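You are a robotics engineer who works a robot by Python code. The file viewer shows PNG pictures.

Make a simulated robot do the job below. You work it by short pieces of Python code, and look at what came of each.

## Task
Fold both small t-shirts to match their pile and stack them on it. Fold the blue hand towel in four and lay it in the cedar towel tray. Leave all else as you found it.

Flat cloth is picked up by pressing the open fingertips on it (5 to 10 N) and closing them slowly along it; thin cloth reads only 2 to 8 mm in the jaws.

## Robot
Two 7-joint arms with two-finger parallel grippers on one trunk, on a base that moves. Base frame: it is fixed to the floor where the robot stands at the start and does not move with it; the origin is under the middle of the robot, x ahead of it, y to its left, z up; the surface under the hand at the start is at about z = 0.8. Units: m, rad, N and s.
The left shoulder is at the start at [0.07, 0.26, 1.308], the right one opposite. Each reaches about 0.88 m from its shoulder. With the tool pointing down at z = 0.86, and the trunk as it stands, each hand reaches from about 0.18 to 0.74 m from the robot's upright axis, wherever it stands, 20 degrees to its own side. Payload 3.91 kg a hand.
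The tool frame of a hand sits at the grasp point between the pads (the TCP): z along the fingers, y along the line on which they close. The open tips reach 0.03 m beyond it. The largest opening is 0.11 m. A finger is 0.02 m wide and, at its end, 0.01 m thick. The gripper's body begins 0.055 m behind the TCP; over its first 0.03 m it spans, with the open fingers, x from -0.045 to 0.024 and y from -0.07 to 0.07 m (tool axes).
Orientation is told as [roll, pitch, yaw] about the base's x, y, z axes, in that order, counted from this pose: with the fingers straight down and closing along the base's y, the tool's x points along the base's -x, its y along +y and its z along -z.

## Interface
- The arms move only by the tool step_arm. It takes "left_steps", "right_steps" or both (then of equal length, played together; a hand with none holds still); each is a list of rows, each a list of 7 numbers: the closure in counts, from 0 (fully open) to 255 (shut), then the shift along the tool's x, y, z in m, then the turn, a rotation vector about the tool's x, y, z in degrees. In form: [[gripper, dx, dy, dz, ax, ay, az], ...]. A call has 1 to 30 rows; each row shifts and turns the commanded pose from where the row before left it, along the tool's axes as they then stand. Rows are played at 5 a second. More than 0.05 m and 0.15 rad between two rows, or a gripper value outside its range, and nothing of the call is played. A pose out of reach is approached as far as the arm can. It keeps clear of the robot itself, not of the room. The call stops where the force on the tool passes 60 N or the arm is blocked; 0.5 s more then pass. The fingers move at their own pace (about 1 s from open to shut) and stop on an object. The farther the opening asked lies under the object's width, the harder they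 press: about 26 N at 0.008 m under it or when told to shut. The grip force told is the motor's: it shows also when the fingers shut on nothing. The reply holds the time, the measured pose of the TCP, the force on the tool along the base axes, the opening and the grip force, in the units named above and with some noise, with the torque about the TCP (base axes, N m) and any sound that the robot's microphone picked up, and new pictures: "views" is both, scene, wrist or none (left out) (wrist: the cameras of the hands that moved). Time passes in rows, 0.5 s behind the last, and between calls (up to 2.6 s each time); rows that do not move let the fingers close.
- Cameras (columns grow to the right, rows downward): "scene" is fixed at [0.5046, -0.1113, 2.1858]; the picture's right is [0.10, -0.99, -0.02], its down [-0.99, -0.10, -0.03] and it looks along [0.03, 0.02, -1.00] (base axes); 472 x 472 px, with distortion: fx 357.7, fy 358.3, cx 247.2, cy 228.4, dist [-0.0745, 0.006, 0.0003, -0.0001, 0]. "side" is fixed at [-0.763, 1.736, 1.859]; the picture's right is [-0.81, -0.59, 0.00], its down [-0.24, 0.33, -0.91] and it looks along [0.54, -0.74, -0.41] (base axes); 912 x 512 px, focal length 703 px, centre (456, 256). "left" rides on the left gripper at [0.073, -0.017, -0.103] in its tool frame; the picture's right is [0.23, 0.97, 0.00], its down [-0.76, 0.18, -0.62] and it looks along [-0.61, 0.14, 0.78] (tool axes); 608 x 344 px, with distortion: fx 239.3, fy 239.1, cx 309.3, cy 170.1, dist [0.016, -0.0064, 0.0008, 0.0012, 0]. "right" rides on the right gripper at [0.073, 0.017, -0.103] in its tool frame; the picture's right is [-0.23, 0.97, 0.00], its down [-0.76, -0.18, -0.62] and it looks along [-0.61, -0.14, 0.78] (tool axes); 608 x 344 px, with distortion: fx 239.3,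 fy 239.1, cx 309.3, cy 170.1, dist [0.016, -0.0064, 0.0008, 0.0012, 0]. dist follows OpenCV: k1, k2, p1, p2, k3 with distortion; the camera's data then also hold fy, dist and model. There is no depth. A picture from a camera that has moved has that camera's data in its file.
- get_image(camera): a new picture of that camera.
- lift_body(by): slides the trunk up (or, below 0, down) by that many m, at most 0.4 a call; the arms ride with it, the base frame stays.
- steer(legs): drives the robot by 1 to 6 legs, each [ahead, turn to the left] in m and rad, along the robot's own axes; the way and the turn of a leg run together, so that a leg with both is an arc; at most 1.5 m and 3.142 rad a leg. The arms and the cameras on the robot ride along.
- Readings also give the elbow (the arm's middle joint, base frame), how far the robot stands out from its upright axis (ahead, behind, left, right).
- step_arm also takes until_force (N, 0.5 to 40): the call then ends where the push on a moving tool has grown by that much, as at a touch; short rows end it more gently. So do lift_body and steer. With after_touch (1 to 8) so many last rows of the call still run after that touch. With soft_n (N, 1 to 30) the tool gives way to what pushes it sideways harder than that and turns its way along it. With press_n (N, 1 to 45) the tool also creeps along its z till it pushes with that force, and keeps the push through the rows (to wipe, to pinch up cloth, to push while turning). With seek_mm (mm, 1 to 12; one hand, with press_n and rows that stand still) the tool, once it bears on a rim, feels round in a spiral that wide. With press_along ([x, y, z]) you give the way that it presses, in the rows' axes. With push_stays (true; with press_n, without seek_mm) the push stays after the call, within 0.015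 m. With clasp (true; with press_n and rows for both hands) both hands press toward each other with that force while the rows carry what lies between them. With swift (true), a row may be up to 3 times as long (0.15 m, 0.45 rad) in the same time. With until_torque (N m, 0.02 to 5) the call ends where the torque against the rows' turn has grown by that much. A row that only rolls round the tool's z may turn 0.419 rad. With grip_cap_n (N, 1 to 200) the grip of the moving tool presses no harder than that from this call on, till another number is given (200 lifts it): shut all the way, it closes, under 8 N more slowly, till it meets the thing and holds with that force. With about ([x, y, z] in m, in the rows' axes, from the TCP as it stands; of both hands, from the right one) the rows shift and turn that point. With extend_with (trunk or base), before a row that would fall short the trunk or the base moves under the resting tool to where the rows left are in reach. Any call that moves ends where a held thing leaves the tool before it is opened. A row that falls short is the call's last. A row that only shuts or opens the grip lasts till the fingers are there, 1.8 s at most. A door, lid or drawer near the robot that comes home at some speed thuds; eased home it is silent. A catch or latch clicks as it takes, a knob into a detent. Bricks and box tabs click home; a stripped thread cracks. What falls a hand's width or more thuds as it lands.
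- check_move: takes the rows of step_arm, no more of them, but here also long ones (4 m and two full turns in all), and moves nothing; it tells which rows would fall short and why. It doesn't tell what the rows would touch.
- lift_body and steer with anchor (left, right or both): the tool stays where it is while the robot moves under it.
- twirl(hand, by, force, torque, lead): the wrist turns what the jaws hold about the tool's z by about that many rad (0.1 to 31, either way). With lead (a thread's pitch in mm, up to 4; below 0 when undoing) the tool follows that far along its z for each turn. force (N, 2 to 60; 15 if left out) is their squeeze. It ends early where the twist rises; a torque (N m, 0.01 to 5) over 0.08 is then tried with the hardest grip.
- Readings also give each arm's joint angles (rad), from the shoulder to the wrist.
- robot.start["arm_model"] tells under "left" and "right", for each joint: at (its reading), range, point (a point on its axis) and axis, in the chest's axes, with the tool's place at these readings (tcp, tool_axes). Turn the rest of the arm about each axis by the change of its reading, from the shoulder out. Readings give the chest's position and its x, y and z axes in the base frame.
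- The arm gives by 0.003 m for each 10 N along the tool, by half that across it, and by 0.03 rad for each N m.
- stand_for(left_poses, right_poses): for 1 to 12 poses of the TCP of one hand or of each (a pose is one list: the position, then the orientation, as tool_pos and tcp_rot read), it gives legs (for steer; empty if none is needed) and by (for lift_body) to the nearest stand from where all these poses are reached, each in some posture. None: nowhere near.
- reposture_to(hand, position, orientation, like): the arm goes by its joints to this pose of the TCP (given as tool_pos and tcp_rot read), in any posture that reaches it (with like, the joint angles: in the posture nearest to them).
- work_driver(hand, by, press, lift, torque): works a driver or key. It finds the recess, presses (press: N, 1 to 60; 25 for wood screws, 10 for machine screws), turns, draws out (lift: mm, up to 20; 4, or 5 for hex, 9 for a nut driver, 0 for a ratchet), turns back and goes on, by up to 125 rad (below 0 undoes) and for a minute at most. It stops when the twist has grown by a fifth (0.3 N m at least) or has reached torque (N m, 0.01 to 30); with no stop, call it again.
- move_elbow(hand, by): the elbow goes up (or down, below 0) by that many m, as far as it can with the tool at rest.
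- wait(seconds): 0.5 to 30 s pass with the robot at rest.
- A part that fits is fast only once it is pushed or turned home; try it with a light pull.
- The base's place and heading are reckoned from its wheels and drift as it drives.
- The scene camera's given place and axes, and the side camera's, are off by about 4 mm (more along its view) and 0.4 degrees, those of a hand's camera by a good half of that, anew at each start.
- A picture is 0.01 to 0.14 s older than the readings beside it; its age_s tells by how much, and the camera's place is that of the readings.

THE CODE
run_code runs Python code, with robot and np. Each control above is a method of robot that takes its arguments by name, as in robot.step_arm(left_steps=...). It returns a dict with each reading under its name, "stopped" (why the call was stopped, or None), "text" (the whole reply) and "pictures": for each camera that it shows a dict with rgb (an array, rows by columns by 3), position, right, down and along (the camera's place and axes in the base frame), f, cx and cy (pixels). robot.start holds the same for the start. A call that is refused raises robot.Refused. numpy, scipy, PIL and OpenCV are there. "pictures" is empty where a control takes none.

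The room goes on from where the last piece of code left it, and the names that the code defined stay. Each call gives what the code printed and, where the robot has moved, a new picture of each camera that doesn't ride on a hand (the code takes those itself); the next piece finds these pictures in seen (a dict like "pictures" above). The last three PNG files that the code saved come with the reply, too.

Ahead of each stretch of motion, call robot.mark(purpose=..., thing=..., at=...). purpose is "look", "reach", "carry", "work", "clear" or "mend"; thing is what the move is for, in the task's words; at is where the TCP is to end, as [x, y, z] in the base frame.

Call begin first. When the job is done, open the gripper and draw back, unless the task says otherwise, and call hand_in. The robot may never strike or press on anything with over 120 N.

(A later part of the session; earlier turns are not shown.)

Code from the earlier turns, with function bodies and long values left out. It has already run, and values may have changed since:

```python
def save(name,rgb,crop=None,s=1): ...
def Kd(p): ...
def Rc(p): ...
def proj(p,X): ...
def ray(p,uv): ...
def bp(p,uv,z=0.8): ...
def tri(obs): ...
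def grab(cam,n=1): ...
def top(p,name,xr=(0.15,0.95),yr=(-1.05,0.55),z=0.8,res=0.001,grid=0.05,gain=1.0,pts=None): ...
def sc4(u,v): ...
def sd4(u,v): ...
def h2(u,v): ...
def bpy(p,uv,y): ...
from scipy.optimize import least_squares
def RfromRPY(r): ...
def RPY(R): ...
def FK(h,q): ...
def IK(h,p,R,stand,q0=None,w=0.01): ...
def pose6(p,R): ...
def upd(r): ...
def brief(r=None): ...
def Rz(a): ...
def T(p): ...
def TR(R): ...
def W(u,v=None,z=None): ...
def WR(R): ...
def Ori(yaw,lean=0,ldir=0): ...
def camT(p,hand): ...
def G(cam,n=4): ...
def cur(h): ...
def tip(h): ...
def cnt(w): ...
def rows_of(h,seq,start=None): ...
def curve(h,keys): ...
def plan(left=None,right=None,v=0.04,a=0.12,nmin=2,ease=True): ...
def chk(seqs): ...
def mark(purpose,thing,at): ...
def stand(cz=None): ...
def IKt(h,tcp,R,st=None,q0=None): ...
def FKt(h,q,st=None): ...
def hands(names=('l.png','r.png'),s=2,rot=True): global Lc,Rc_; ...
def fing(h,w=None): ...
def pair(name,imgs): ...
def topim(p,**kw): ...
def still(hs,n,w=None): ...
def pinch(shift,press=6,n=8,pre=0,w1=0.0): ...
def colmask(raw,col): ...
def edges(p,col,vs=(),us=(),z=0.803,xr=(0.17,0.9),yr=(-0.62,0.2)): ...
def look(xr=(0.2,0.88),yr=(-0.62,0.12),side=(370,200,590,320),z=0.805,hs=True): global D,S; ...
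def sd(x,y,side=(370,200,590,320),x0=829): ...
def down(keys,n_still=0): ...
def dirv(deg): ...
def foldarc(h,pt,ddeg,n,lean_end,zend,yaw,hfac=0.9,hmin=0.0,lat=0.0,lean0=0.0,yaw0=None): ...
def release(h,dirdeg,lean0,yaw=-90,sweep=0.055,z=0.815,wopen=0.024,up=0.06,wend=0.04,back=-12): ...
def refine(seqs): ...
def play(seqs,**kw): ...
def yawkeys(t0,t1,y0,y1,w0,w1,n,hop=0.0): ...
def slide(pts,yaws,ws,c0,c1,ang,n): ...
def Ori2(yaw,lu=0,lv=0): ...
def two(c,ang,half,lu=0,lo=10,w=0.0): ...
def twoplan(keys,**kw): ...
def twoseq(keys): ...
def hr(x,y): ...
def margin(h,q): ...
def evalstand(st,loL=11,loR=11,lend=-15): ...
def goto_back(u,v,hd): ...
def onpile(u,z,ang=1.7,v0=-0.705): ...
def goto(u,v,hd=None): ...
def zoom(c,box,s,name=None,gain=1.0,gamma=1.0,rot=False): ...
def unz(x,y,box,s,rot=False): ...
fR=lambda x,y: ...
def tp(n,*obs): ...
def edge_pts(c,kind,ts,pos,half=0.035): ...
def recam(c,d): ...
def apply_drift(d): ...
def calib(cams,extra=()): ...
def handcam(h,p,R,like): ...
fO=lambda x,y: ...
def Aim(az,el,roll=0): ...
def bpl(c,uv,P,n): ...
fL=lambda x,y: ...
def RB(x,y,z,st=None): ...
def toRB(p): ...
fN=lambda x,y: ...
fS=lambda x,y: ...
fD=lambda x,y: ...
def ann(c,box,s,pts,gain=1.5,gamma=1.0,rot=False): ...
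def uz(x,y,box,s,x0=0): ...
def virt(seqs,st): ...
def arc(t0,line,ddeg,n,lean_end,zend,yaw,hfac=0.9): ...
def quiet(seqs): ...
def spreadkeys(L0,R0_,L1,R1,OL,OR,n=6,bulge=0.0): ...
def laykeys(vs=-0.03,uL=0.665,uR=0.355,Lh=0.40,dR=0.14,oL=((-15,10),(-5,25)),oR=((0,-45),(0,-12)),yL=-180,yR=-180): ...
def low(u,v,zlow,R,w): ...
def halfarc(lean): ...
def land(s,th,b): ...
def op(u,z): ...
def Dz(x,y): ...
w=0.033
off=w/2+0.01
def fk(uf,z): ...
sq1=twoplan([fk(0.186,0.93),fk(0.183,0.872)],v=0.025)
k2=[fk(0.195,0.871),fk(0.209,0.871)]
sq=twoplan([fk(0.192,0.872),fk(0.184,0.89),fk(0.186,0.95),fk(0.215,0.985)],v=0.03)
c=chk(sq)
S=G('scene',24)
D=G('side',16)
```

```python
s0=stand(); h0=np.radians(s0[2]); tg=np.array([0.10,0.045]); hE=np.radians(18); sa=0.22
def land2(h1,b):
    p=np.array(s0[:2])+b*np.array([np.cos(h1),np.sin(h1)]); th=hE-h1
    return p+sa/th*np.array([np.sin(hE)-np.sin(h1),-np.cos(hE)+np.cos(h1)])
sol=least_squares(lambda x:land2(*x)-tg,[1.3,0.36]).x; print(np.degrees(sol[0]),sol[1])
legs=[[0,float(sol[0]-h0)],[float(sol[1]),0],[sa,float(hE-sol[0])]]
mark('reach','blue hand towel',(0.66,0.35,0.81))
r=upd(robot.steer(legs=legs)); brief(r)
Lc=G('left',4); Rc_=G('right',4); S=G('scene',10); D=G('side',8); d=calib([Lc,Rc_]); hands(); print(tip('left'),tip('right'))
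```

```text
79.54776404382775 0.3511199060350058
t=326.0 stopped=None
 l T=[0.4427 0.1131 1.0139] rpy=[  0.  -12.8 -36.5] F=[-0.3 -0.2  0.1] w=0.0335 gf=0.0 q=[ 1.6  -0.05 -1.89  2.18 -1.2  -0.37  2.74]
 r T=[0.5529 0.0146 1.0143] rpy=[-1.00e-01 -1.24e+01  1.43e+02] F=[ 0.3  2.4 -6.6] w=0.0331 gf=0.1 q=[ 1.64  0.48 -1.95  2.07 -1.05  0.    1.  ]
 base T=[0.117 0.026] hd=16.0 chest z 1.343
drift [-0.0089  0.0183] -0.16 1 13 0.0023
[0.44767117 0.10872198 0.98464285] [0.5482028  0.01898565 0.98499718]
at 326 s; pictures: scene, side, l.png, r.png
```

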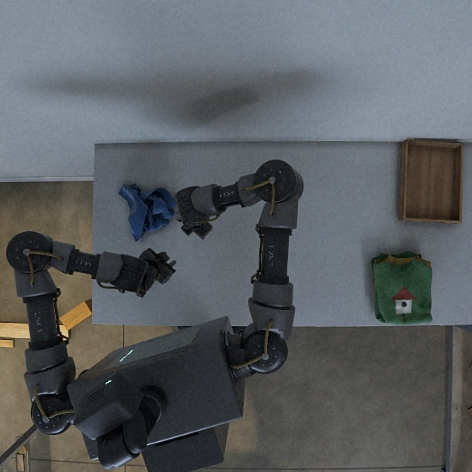

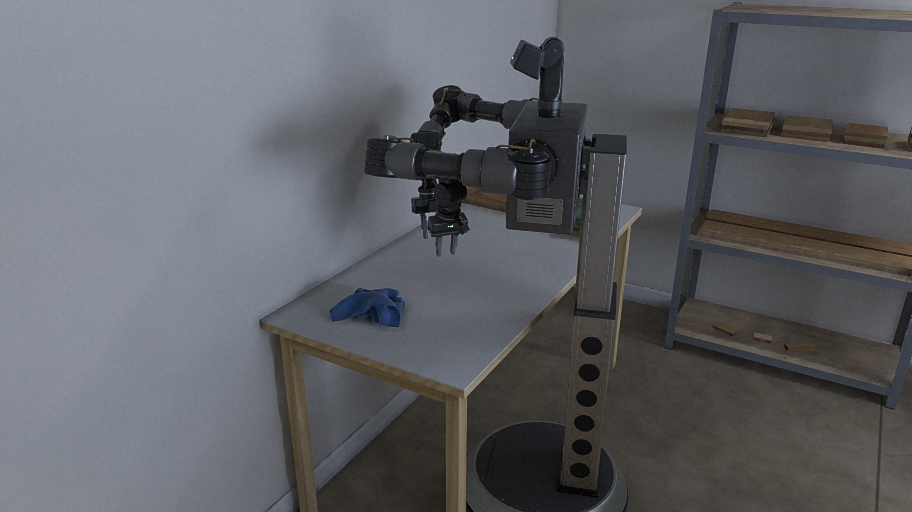

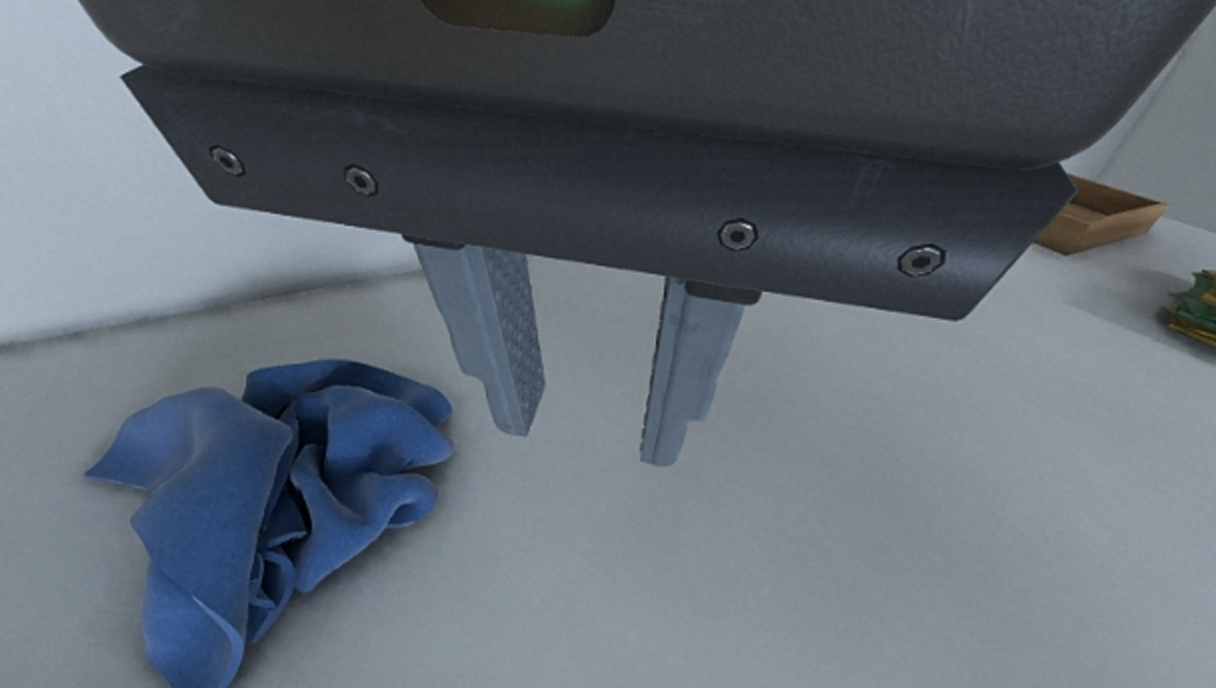

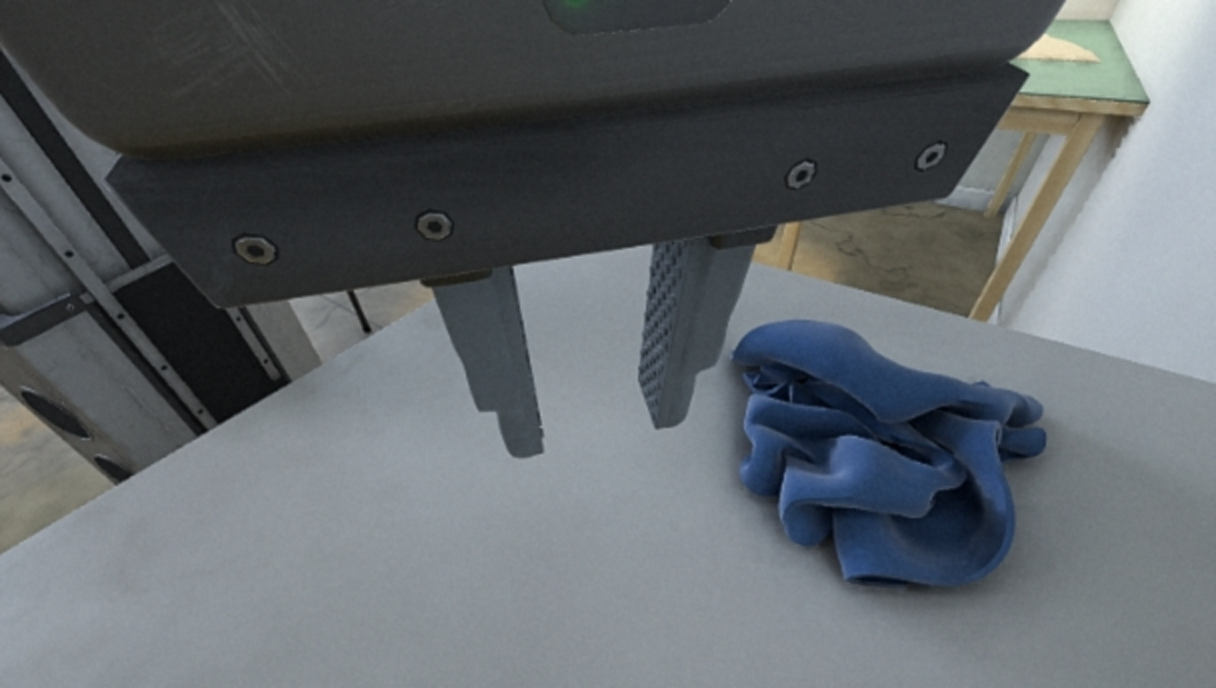

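```python
def Sz(u,v,z=0.83): return np.array(proj(S,np.array([u,v,z]))).ravel()
def Dt(x,y): return uz(x,y,(322,278),15)
A=tp('A fixed',(S,Sz(0.677,0.370)),(D,Dt(163,657)))
B=tp('tip fixed',(S,Sz(0.490,0.295)),(D,Dt(1155,728)))
def onz(c,px,z):
    r_=ray(c,px)[0]; p=c['position']; return p+r_*(z-p[2])/r_[2]
print('A by L',onz(Lc,hr(85,474),A[2]))
pair('l.png',[zoom(Lc,(30,165,245,344),4.4,None,2.1,0.9,rot=True),zoom(Rc_,(355,150,535,305),5,None,2.1,0.9,rot=True)])
pair('r.png',[topim(Rc_,xr=(0.1,0.9),yr=(-0.15,0.55),res=0.001,z=0.8,gain=1.3)])
```

```text
A fixed [0.68  0.38  0.802] [[0.2, 0.3], [-0.4, -0.1]]
tip fixed [0.489 0.304 0.802] [[0.2, 0.2], [-0.4, -0.1]]
A by L [0.70139723 0.36277192 0.80155404]
at 326 s; pictures: l.png, r.png
```

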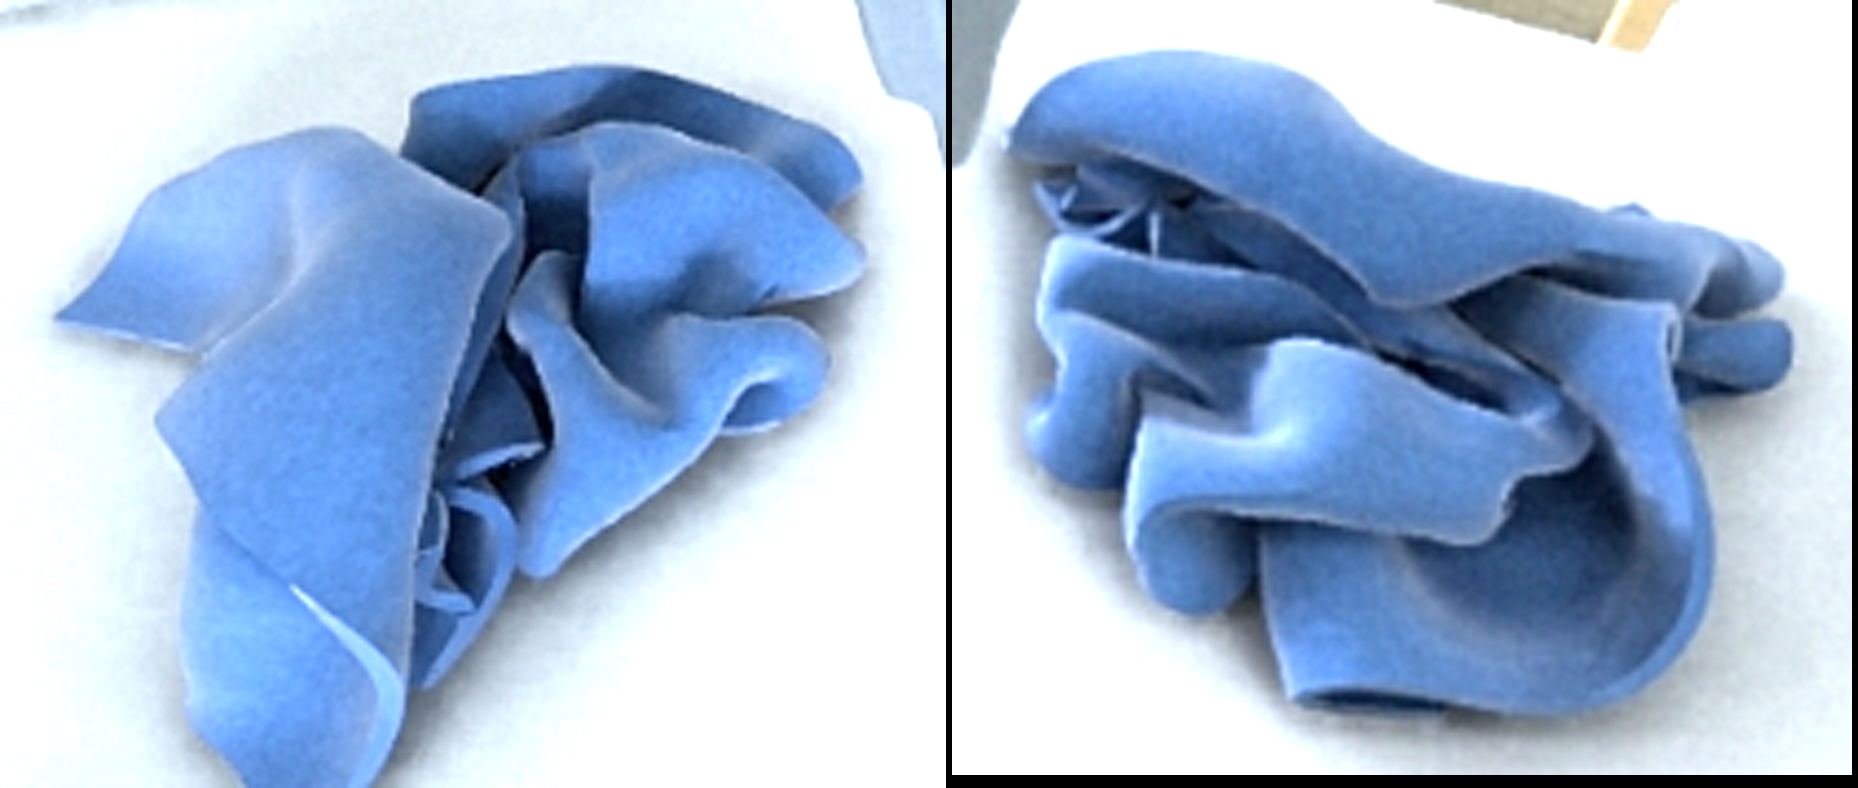

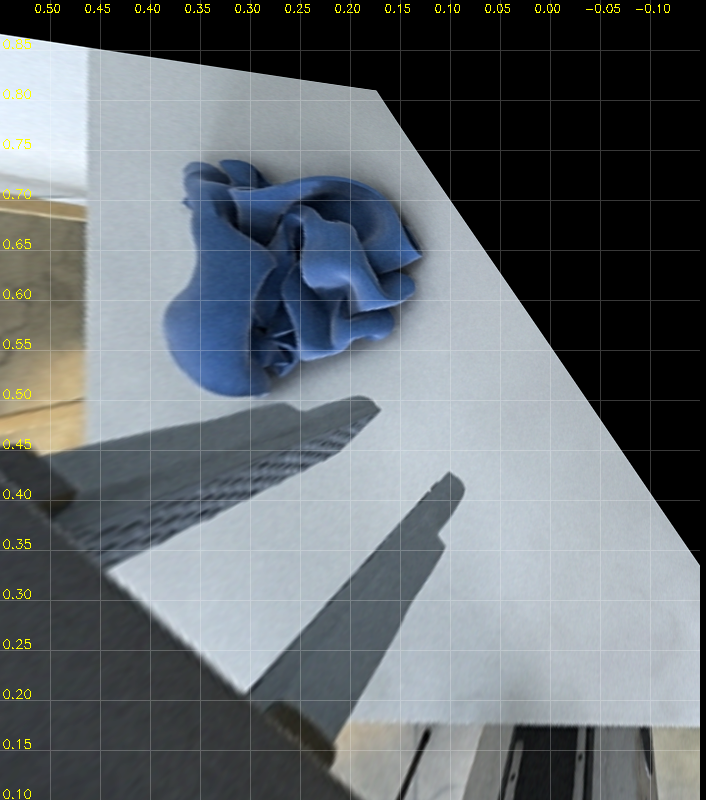

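```python
apply_drift(np.array([-0.014,0.012,np.radians(0.6)])); print(stand(),tip('left'),tip('right'))
kL=[(np.array([0.50,0.26,0.985]),Ori2(-80,0,10),0.036),(np.array([0.61,0.36,0.955]),Ori2(-118,-5,10),0.04),(np.array([0.665,0.385,0.905]),Ori2(-140,-8,10),0.04)]
kR=[(np.array([0.49,0.09,0.985]),Ori2(-212,-8,-12),0.036),(np.array([0.44,0.19,0.95]),Ori2(-195,-18,-15),0.04),(np.array([0.435,0.255,0.885]),Ori2(-180,-28,-16),0.04)]
sq=plan(left=kL,right=kR,v=0.04,a=0.13); c=chk(sq)
if 'every row' in c['text']:
    play(sq); Lc=G('left',5); Rc_=G('right',5); d=calib([Lc,Rc_])
    save('l.png',np.ascontiguousarray(np.clip(Lc['rgb'][::-1,::-1]*1.6,0,255).astype(np.uint8)),None,2.6); save('r.png',np.ascontiguousarray(np.clip(Rc_['rgb']*1.6,0,255).astype(np.uint8)),None,2.6)
```

```text
(np.float64(0.10226296887496597), np.float64(0.03881813081755952), np.float64(17.317394939258175), 1.3435) [0.43250811 0.12540393 0.98464285] [0.53397393 0.03672527 0.98499718]
16 rows; check: every row is in reach
t=330.2 stopped=None
 l T=[0.6606 0.3894 0.9344] rpy=[  13.    -0.4 -135.8] F=[-1.3  0.3  0.3] w=0.0394 gf=0.0 q=[ 1.54  0.26 -2.18  1.14 -0.75  0.26 -0.17]
 r T=[0.4221 0.2472 0.9099] rpy=[ -17.4   27.2 -179.9] F=[ 0.2  2.4 -5.5] w=0.0391 gf=0.1 q=[ 1.27 -0.41 -2.08  1.68 -1.46 -0.84  0.97]
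 base T=[0.102 0.039] hd=16.0 chest z 1.344
 >left joints allow a turn about the tool's z of: [2.967, -3.84]
 >right joints allow a turn about the tool's z of: [1.92, -3.84]
  tip left [0.6648 0.3841 0.9052] err [-0.0002 -0.0009  0.0002]
  tip right [0.4358 0.2552 0.8844] err [ 0.0008  0.0002 -0.0006]
drift [0.     0.0031] -0.08 0 17 0.0004
at 330 s; pictures: scene, side, l.png, r.png
```

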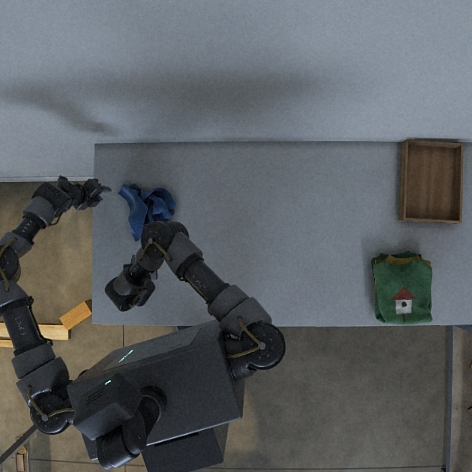

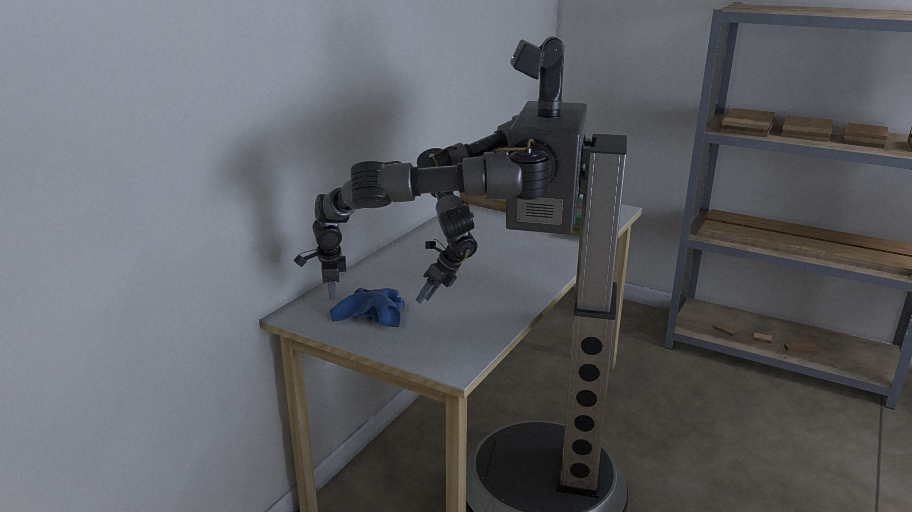

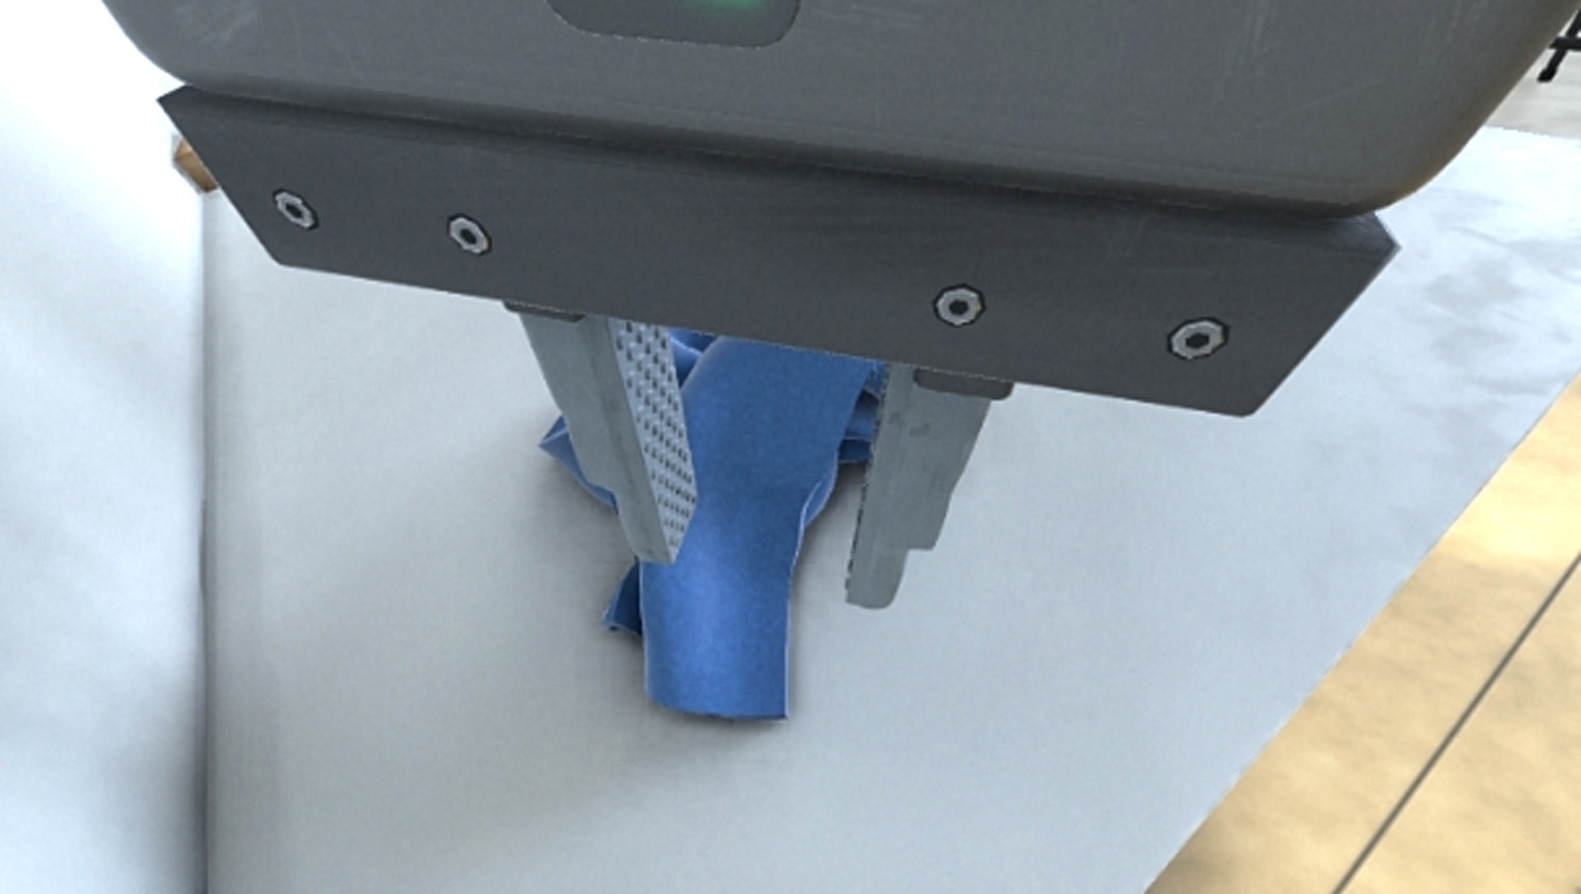

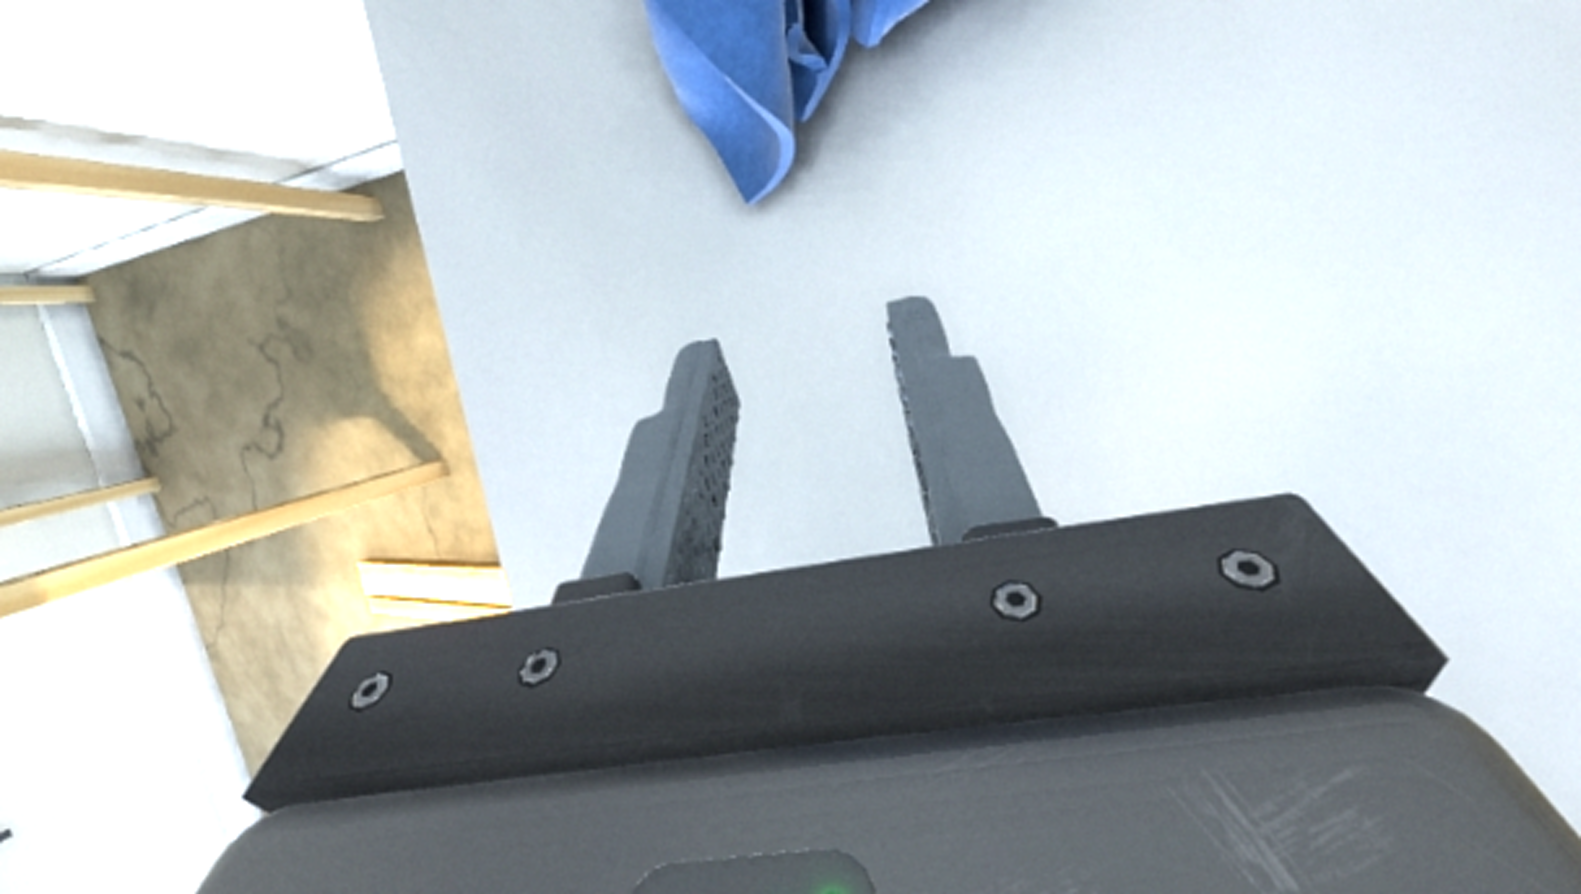

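```python
def r26(x,y): return ((x+.5)/2.6-.5,(y+.5)/2.6-.5)
def l26(x,y): return (607-((x+.5)/2.6-.5),343-((y+.5)/2.6-.5))
S=G('scene',10); D=G('side',8)
print('A',onz(Lc,l26(787,717),0.803).round(3),'AB edge',onz(Lc,l26(790,600),0.806).round(3),onz(Lc,l26(803,520),0.812).round(3))
tp('A crest',(Lc,l26(655,705)),(D,Dt(122,490)))
B=onz(Rc_,r26(750,205),0.803); print('B',B.round(3),'bottom edge',onz(Rc_,r26(715,148),0.803).round(3),onz(Rc_,r26(678,100),0.803).round(3))
tp('rim1',(Rc_,r26(787,140)),(D,Dt(1165,510))); tp('rim2',(Rc_,r26(745,95)),(D,Dt(1060,425))); tp('rim0',(Rc_,r26(775,180)),(D,Dt(1168,630)))
pair('a.png',[topim(Lc,xr=(0.58,0.76),yr=(0.27,0.43),res=0.00025,z=0.806,gain=1.6,grid=0.02,pts=fing('left')),topim(Rc_,xr=(0.42,0.60),yr=(0.22,0.38),res=0.00025,z=0.803,gain=1.6,grid=0.02,pts=fing('right'))])
```

```text
A [0.681 0.378 0.803] AB edge [0.652 0.343 0.806] [0.625 0.32  0.812]
A crest [0.716 0.346 0.814] [[-0.0, -0.1], [0.0, -0.0]]
B [0.486 0.303 0.803] bottom edge [0.508 0.314 0.803] [0.528 0.326 0.803]
rim1 [0.499 0.275 0.833] [[-2.9, -4.4], [1.2, 0.5]]
rim2 [0.514 0.282 0.849] [[-7.1, -11.1], [2.6, 1.3]]
rim0 [0.492 0.288 0.815] [[-1.8, -2.6], [0.8, 0.3]]
at 330 s; pictures: a.png
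```

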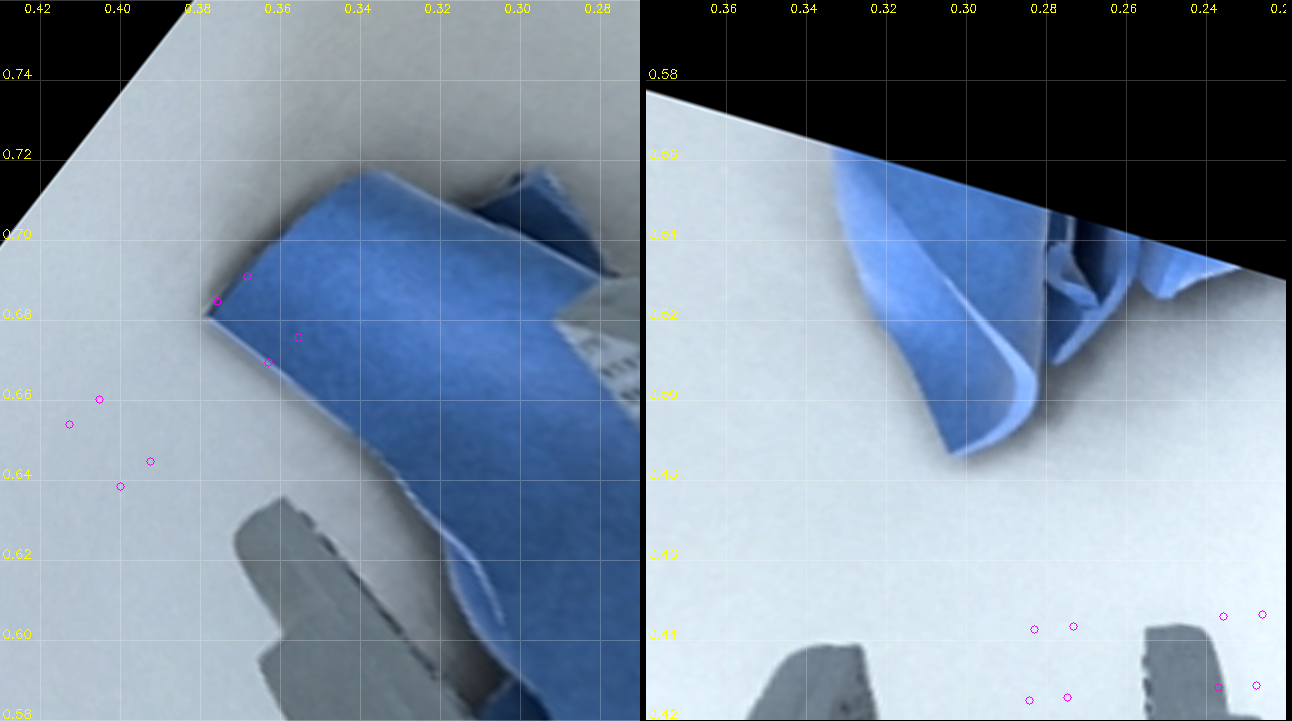

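```python
e_=dirv(28); n_=dirv(118)
cB=B+0.014*e_-0.011*n_; cB[2]=0.812
RB_=Ori(-242,7,208)
cA=np.array([0.682,0.356,0.809]); RA_=Ori(-130,5,170)
kR=[(np.array([0.47,0.288,0.89]),Ori2(-212,-16,-9),0.04),(cB-0.008*e_+0.007*n_+[0,0,0.055],RB_,0.04),(cB+0.004*n_+[0,0,0.02],RB_,0.04),(cB,RB_,0.04)]
kL=[(np.array([0.672,0.372,0.885]),Ori2(-136,-7,7),0.037),(cA+[-0.003,0.003,0.05],RA_,0.036),(cA+[0,0,0.02],RA_,0.036),(cA,RA_,0.036)]
sq=plan(left=kL,right=kR,v=0.02,a=0.13); c=chk(sq)
if 'every row' in c['text']:
    play(sq); Lc=G('left',3); Rc_=G('right',3); D=G('side',6)
    pair('a.png',[zoom(Lc,(170,130,440,344),3,None,1.7,rot=True),zoom(Rc_,(170,130,440,344),3,None,1.7,rot=True)])
    zoom(D,(315,262,425,337),10,'l.png',gain=2.1,gamma=0.85)
```

```text
14 rows; check: every row is in reach
t=334.2 stopped=None
 l T=[0.6802 0.3567 0.8384] rpy=[   4.2    2.6 -125.6] F=[-1.2  0.   0.9] w=0.0364 gf=0.1 q=[ 1.28 -0.07 -2.26  0.55 -0.85  0.34 -0.13]
 r T=[0.5    0.2979 0.8422] rpy=[-7.300e+00  1.000e-01  1.221e+02] F=[ 0.7  1.8 -5.1] w=0.0391 gf=0.1 q=[ 1.13 -0.37 -1.85  0.88 -1.16 -0.36  1.07]
 base T=[0.102 0.039] hd=16.0 chest z 1.344
 >left joints allow a turn about the tool's z of: [3.142, -0.873]
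 >right joints allow a turn about the tool's z of: [2.094, -0.524]
  tip left [0.6828 0.3564 0.8085] err [ 0.0008  0.0004 -0.0005]
  tip right [0.5034 0.2996 0.8124] err [ 0.0002 -0.0001  0.0004]
at 334 s; pictures: scene, side, a.png, l.png
```

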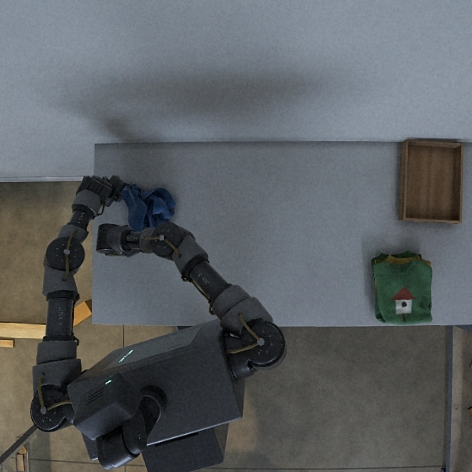

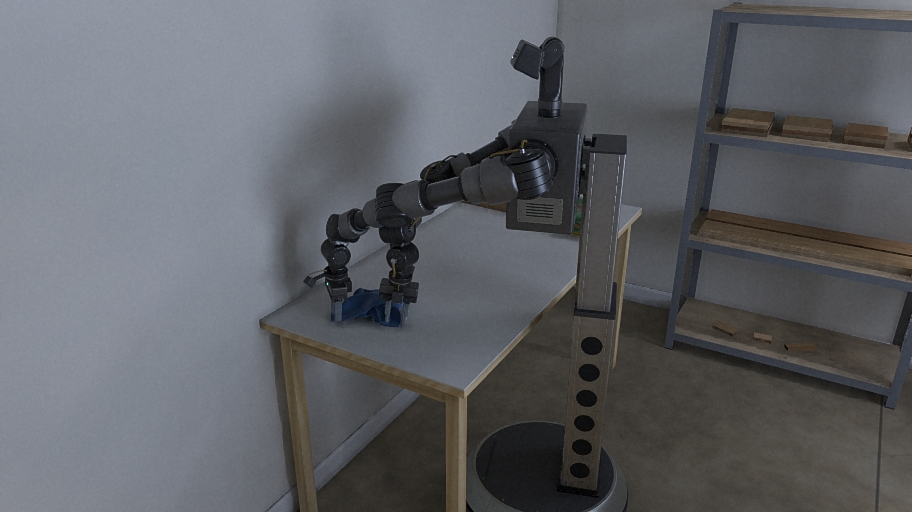

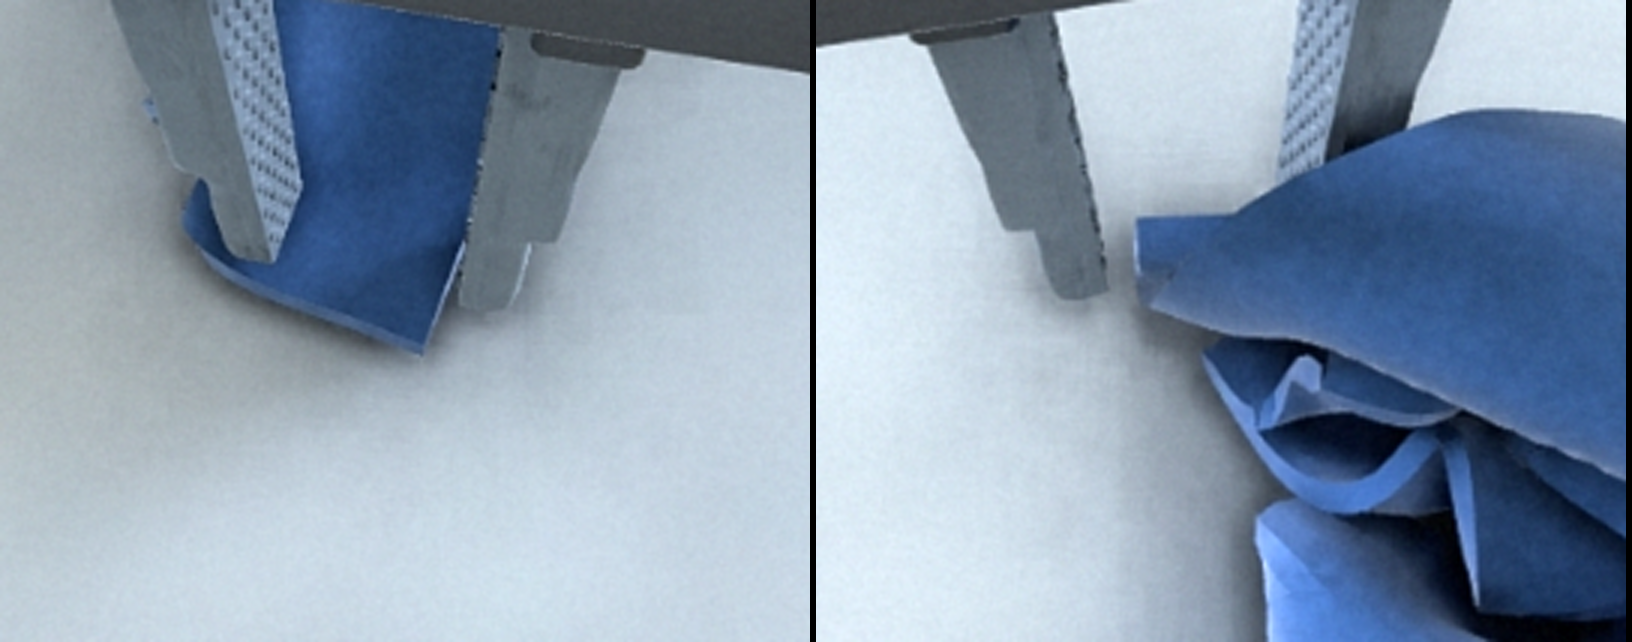

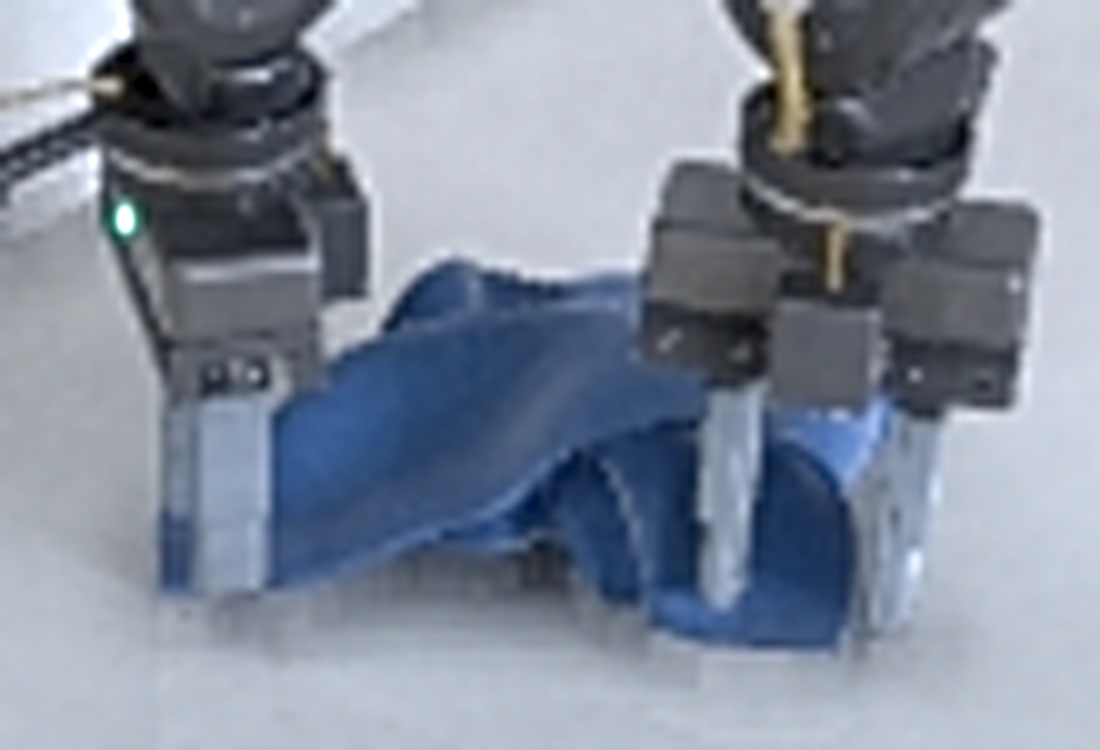

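```python
sq={'left':[(tip('left')+[0,0,-0.001],Ori(-130,3.5,180),0.036),(tip('left')+[0,0,-0.002],Ori(-130,2.5,200),0.036)],
    'right':[(tip('right')+[0,0,-0.003],Ori(-242,4,220),0.04),(tip('right')+[0,0,-0.005],Ori(-242,2,250),0.04)]}
c=chk(sq)
if 'every row' in c['text']:
    play(sq)
    pinch({'left':0.014*dirv(-40),'right':0.016*dirv(28)},press=5,n=8,pre=4)
    Lc=G('left',3); Rc_=G('right',3); D=G('side',6)
    pair('a.png',[zoom(Lc,(170,130,440,344),3,None,1.7,rot=True),zoom(Rc_,(170,130,440,344),3,None,1.7,rot=True)])
    zoom(D,(315,262,425,337),10,'l.png',gain=2.1,gamma=0.85)
```

```text
2 rows; check: every row is in reach
t=335.0 stopped=stopped in row 2 (left hand): the arm was blocked (arm near the other arm); the commanded pose is now the measured one
 l T=[0.6805 0.3575 0.8385] rpy=[   3.9    2.6 -125.4] F=[-1.1  0.5  0.6] w=0.0364 gf=0.0 q=[ 1.28 -0.08 -2.27  0.53 -0.86  0.35 -0.13]
 r T=[0.5005 0.2982 0.8416] rpy=[-6.600e+00  1.000e-01  1.225e+02] F=[ 0.4  1.9 -5.3] w=0.0391 gf=0.0 q=[ 1.13 -0.38 -1.84  0.86 -1.16 -0.35  1.05]
 base T=[0.102 0.039] hd=16.0 chest z 1.344
 >left joints allow a turn about the tool's z of: [3.142, -0.698]
 >right joints allow a turn about the tool's z of: [1.92, -0.524]
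 >stops so far: 1
 >stopped in row 2 (left hand): the arm was blocked (arm near the other arm); the commanded pose is now the measured one
  tip left [0.6829 0.3572 0.8086] err [0.0001 0.0009 0.0021]
  tip right [0.5036 0.2998 0.8118] err [0.0002 0.0002 0.0044]
t=337.6 stopped=stopped in row 11 (left hand): the arm was blocked (forearm on the other arm); the commanded pose is now the measured one
 l T=[0.693  0.359  0.8396] rpy=[   4.3    3.7 -124.6] F=[-1.6  0.3  0.5] w=0.0056 gf=6.6 q=[ 1.24 -0.15 -2.37  0.37 -0.83  0.45 -0.12]
 r T=[0.5097 0.3004 0.8343] rpy=[ -6.8   0.3 122.5] F=[-0.2  1.8 -0.4] w=0.0076 gf=8.0 q=[ 1.12 -0.4  -1.86  0.77 -1.14 -0.32  0.99]
 base T=[0.102 0.039] hd=16.0 chest z 1.344
 >left joints allow a turn about the tool's z of: [3.142, 0.0]
 >right joints allow a turn about the tool's z of: [2.618, 0.0]
 >the left forearm leant on something, up to 66 N
 >hardest press of base, trunk or arm so far: 65 N
 >stops so far: 2
 >stopped in row 11 (left hand): the arm was blocked (forearm on the other arm); the commanded pose is now the measured one
[array([0.6959, 0.359 , 0.8097]), array([0.5129, 0.302 , 0.8045])]
at 338 s; hardest press of base, trunk or arm so far: 65 N; pictures: scene, side, a.png, l.png
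```

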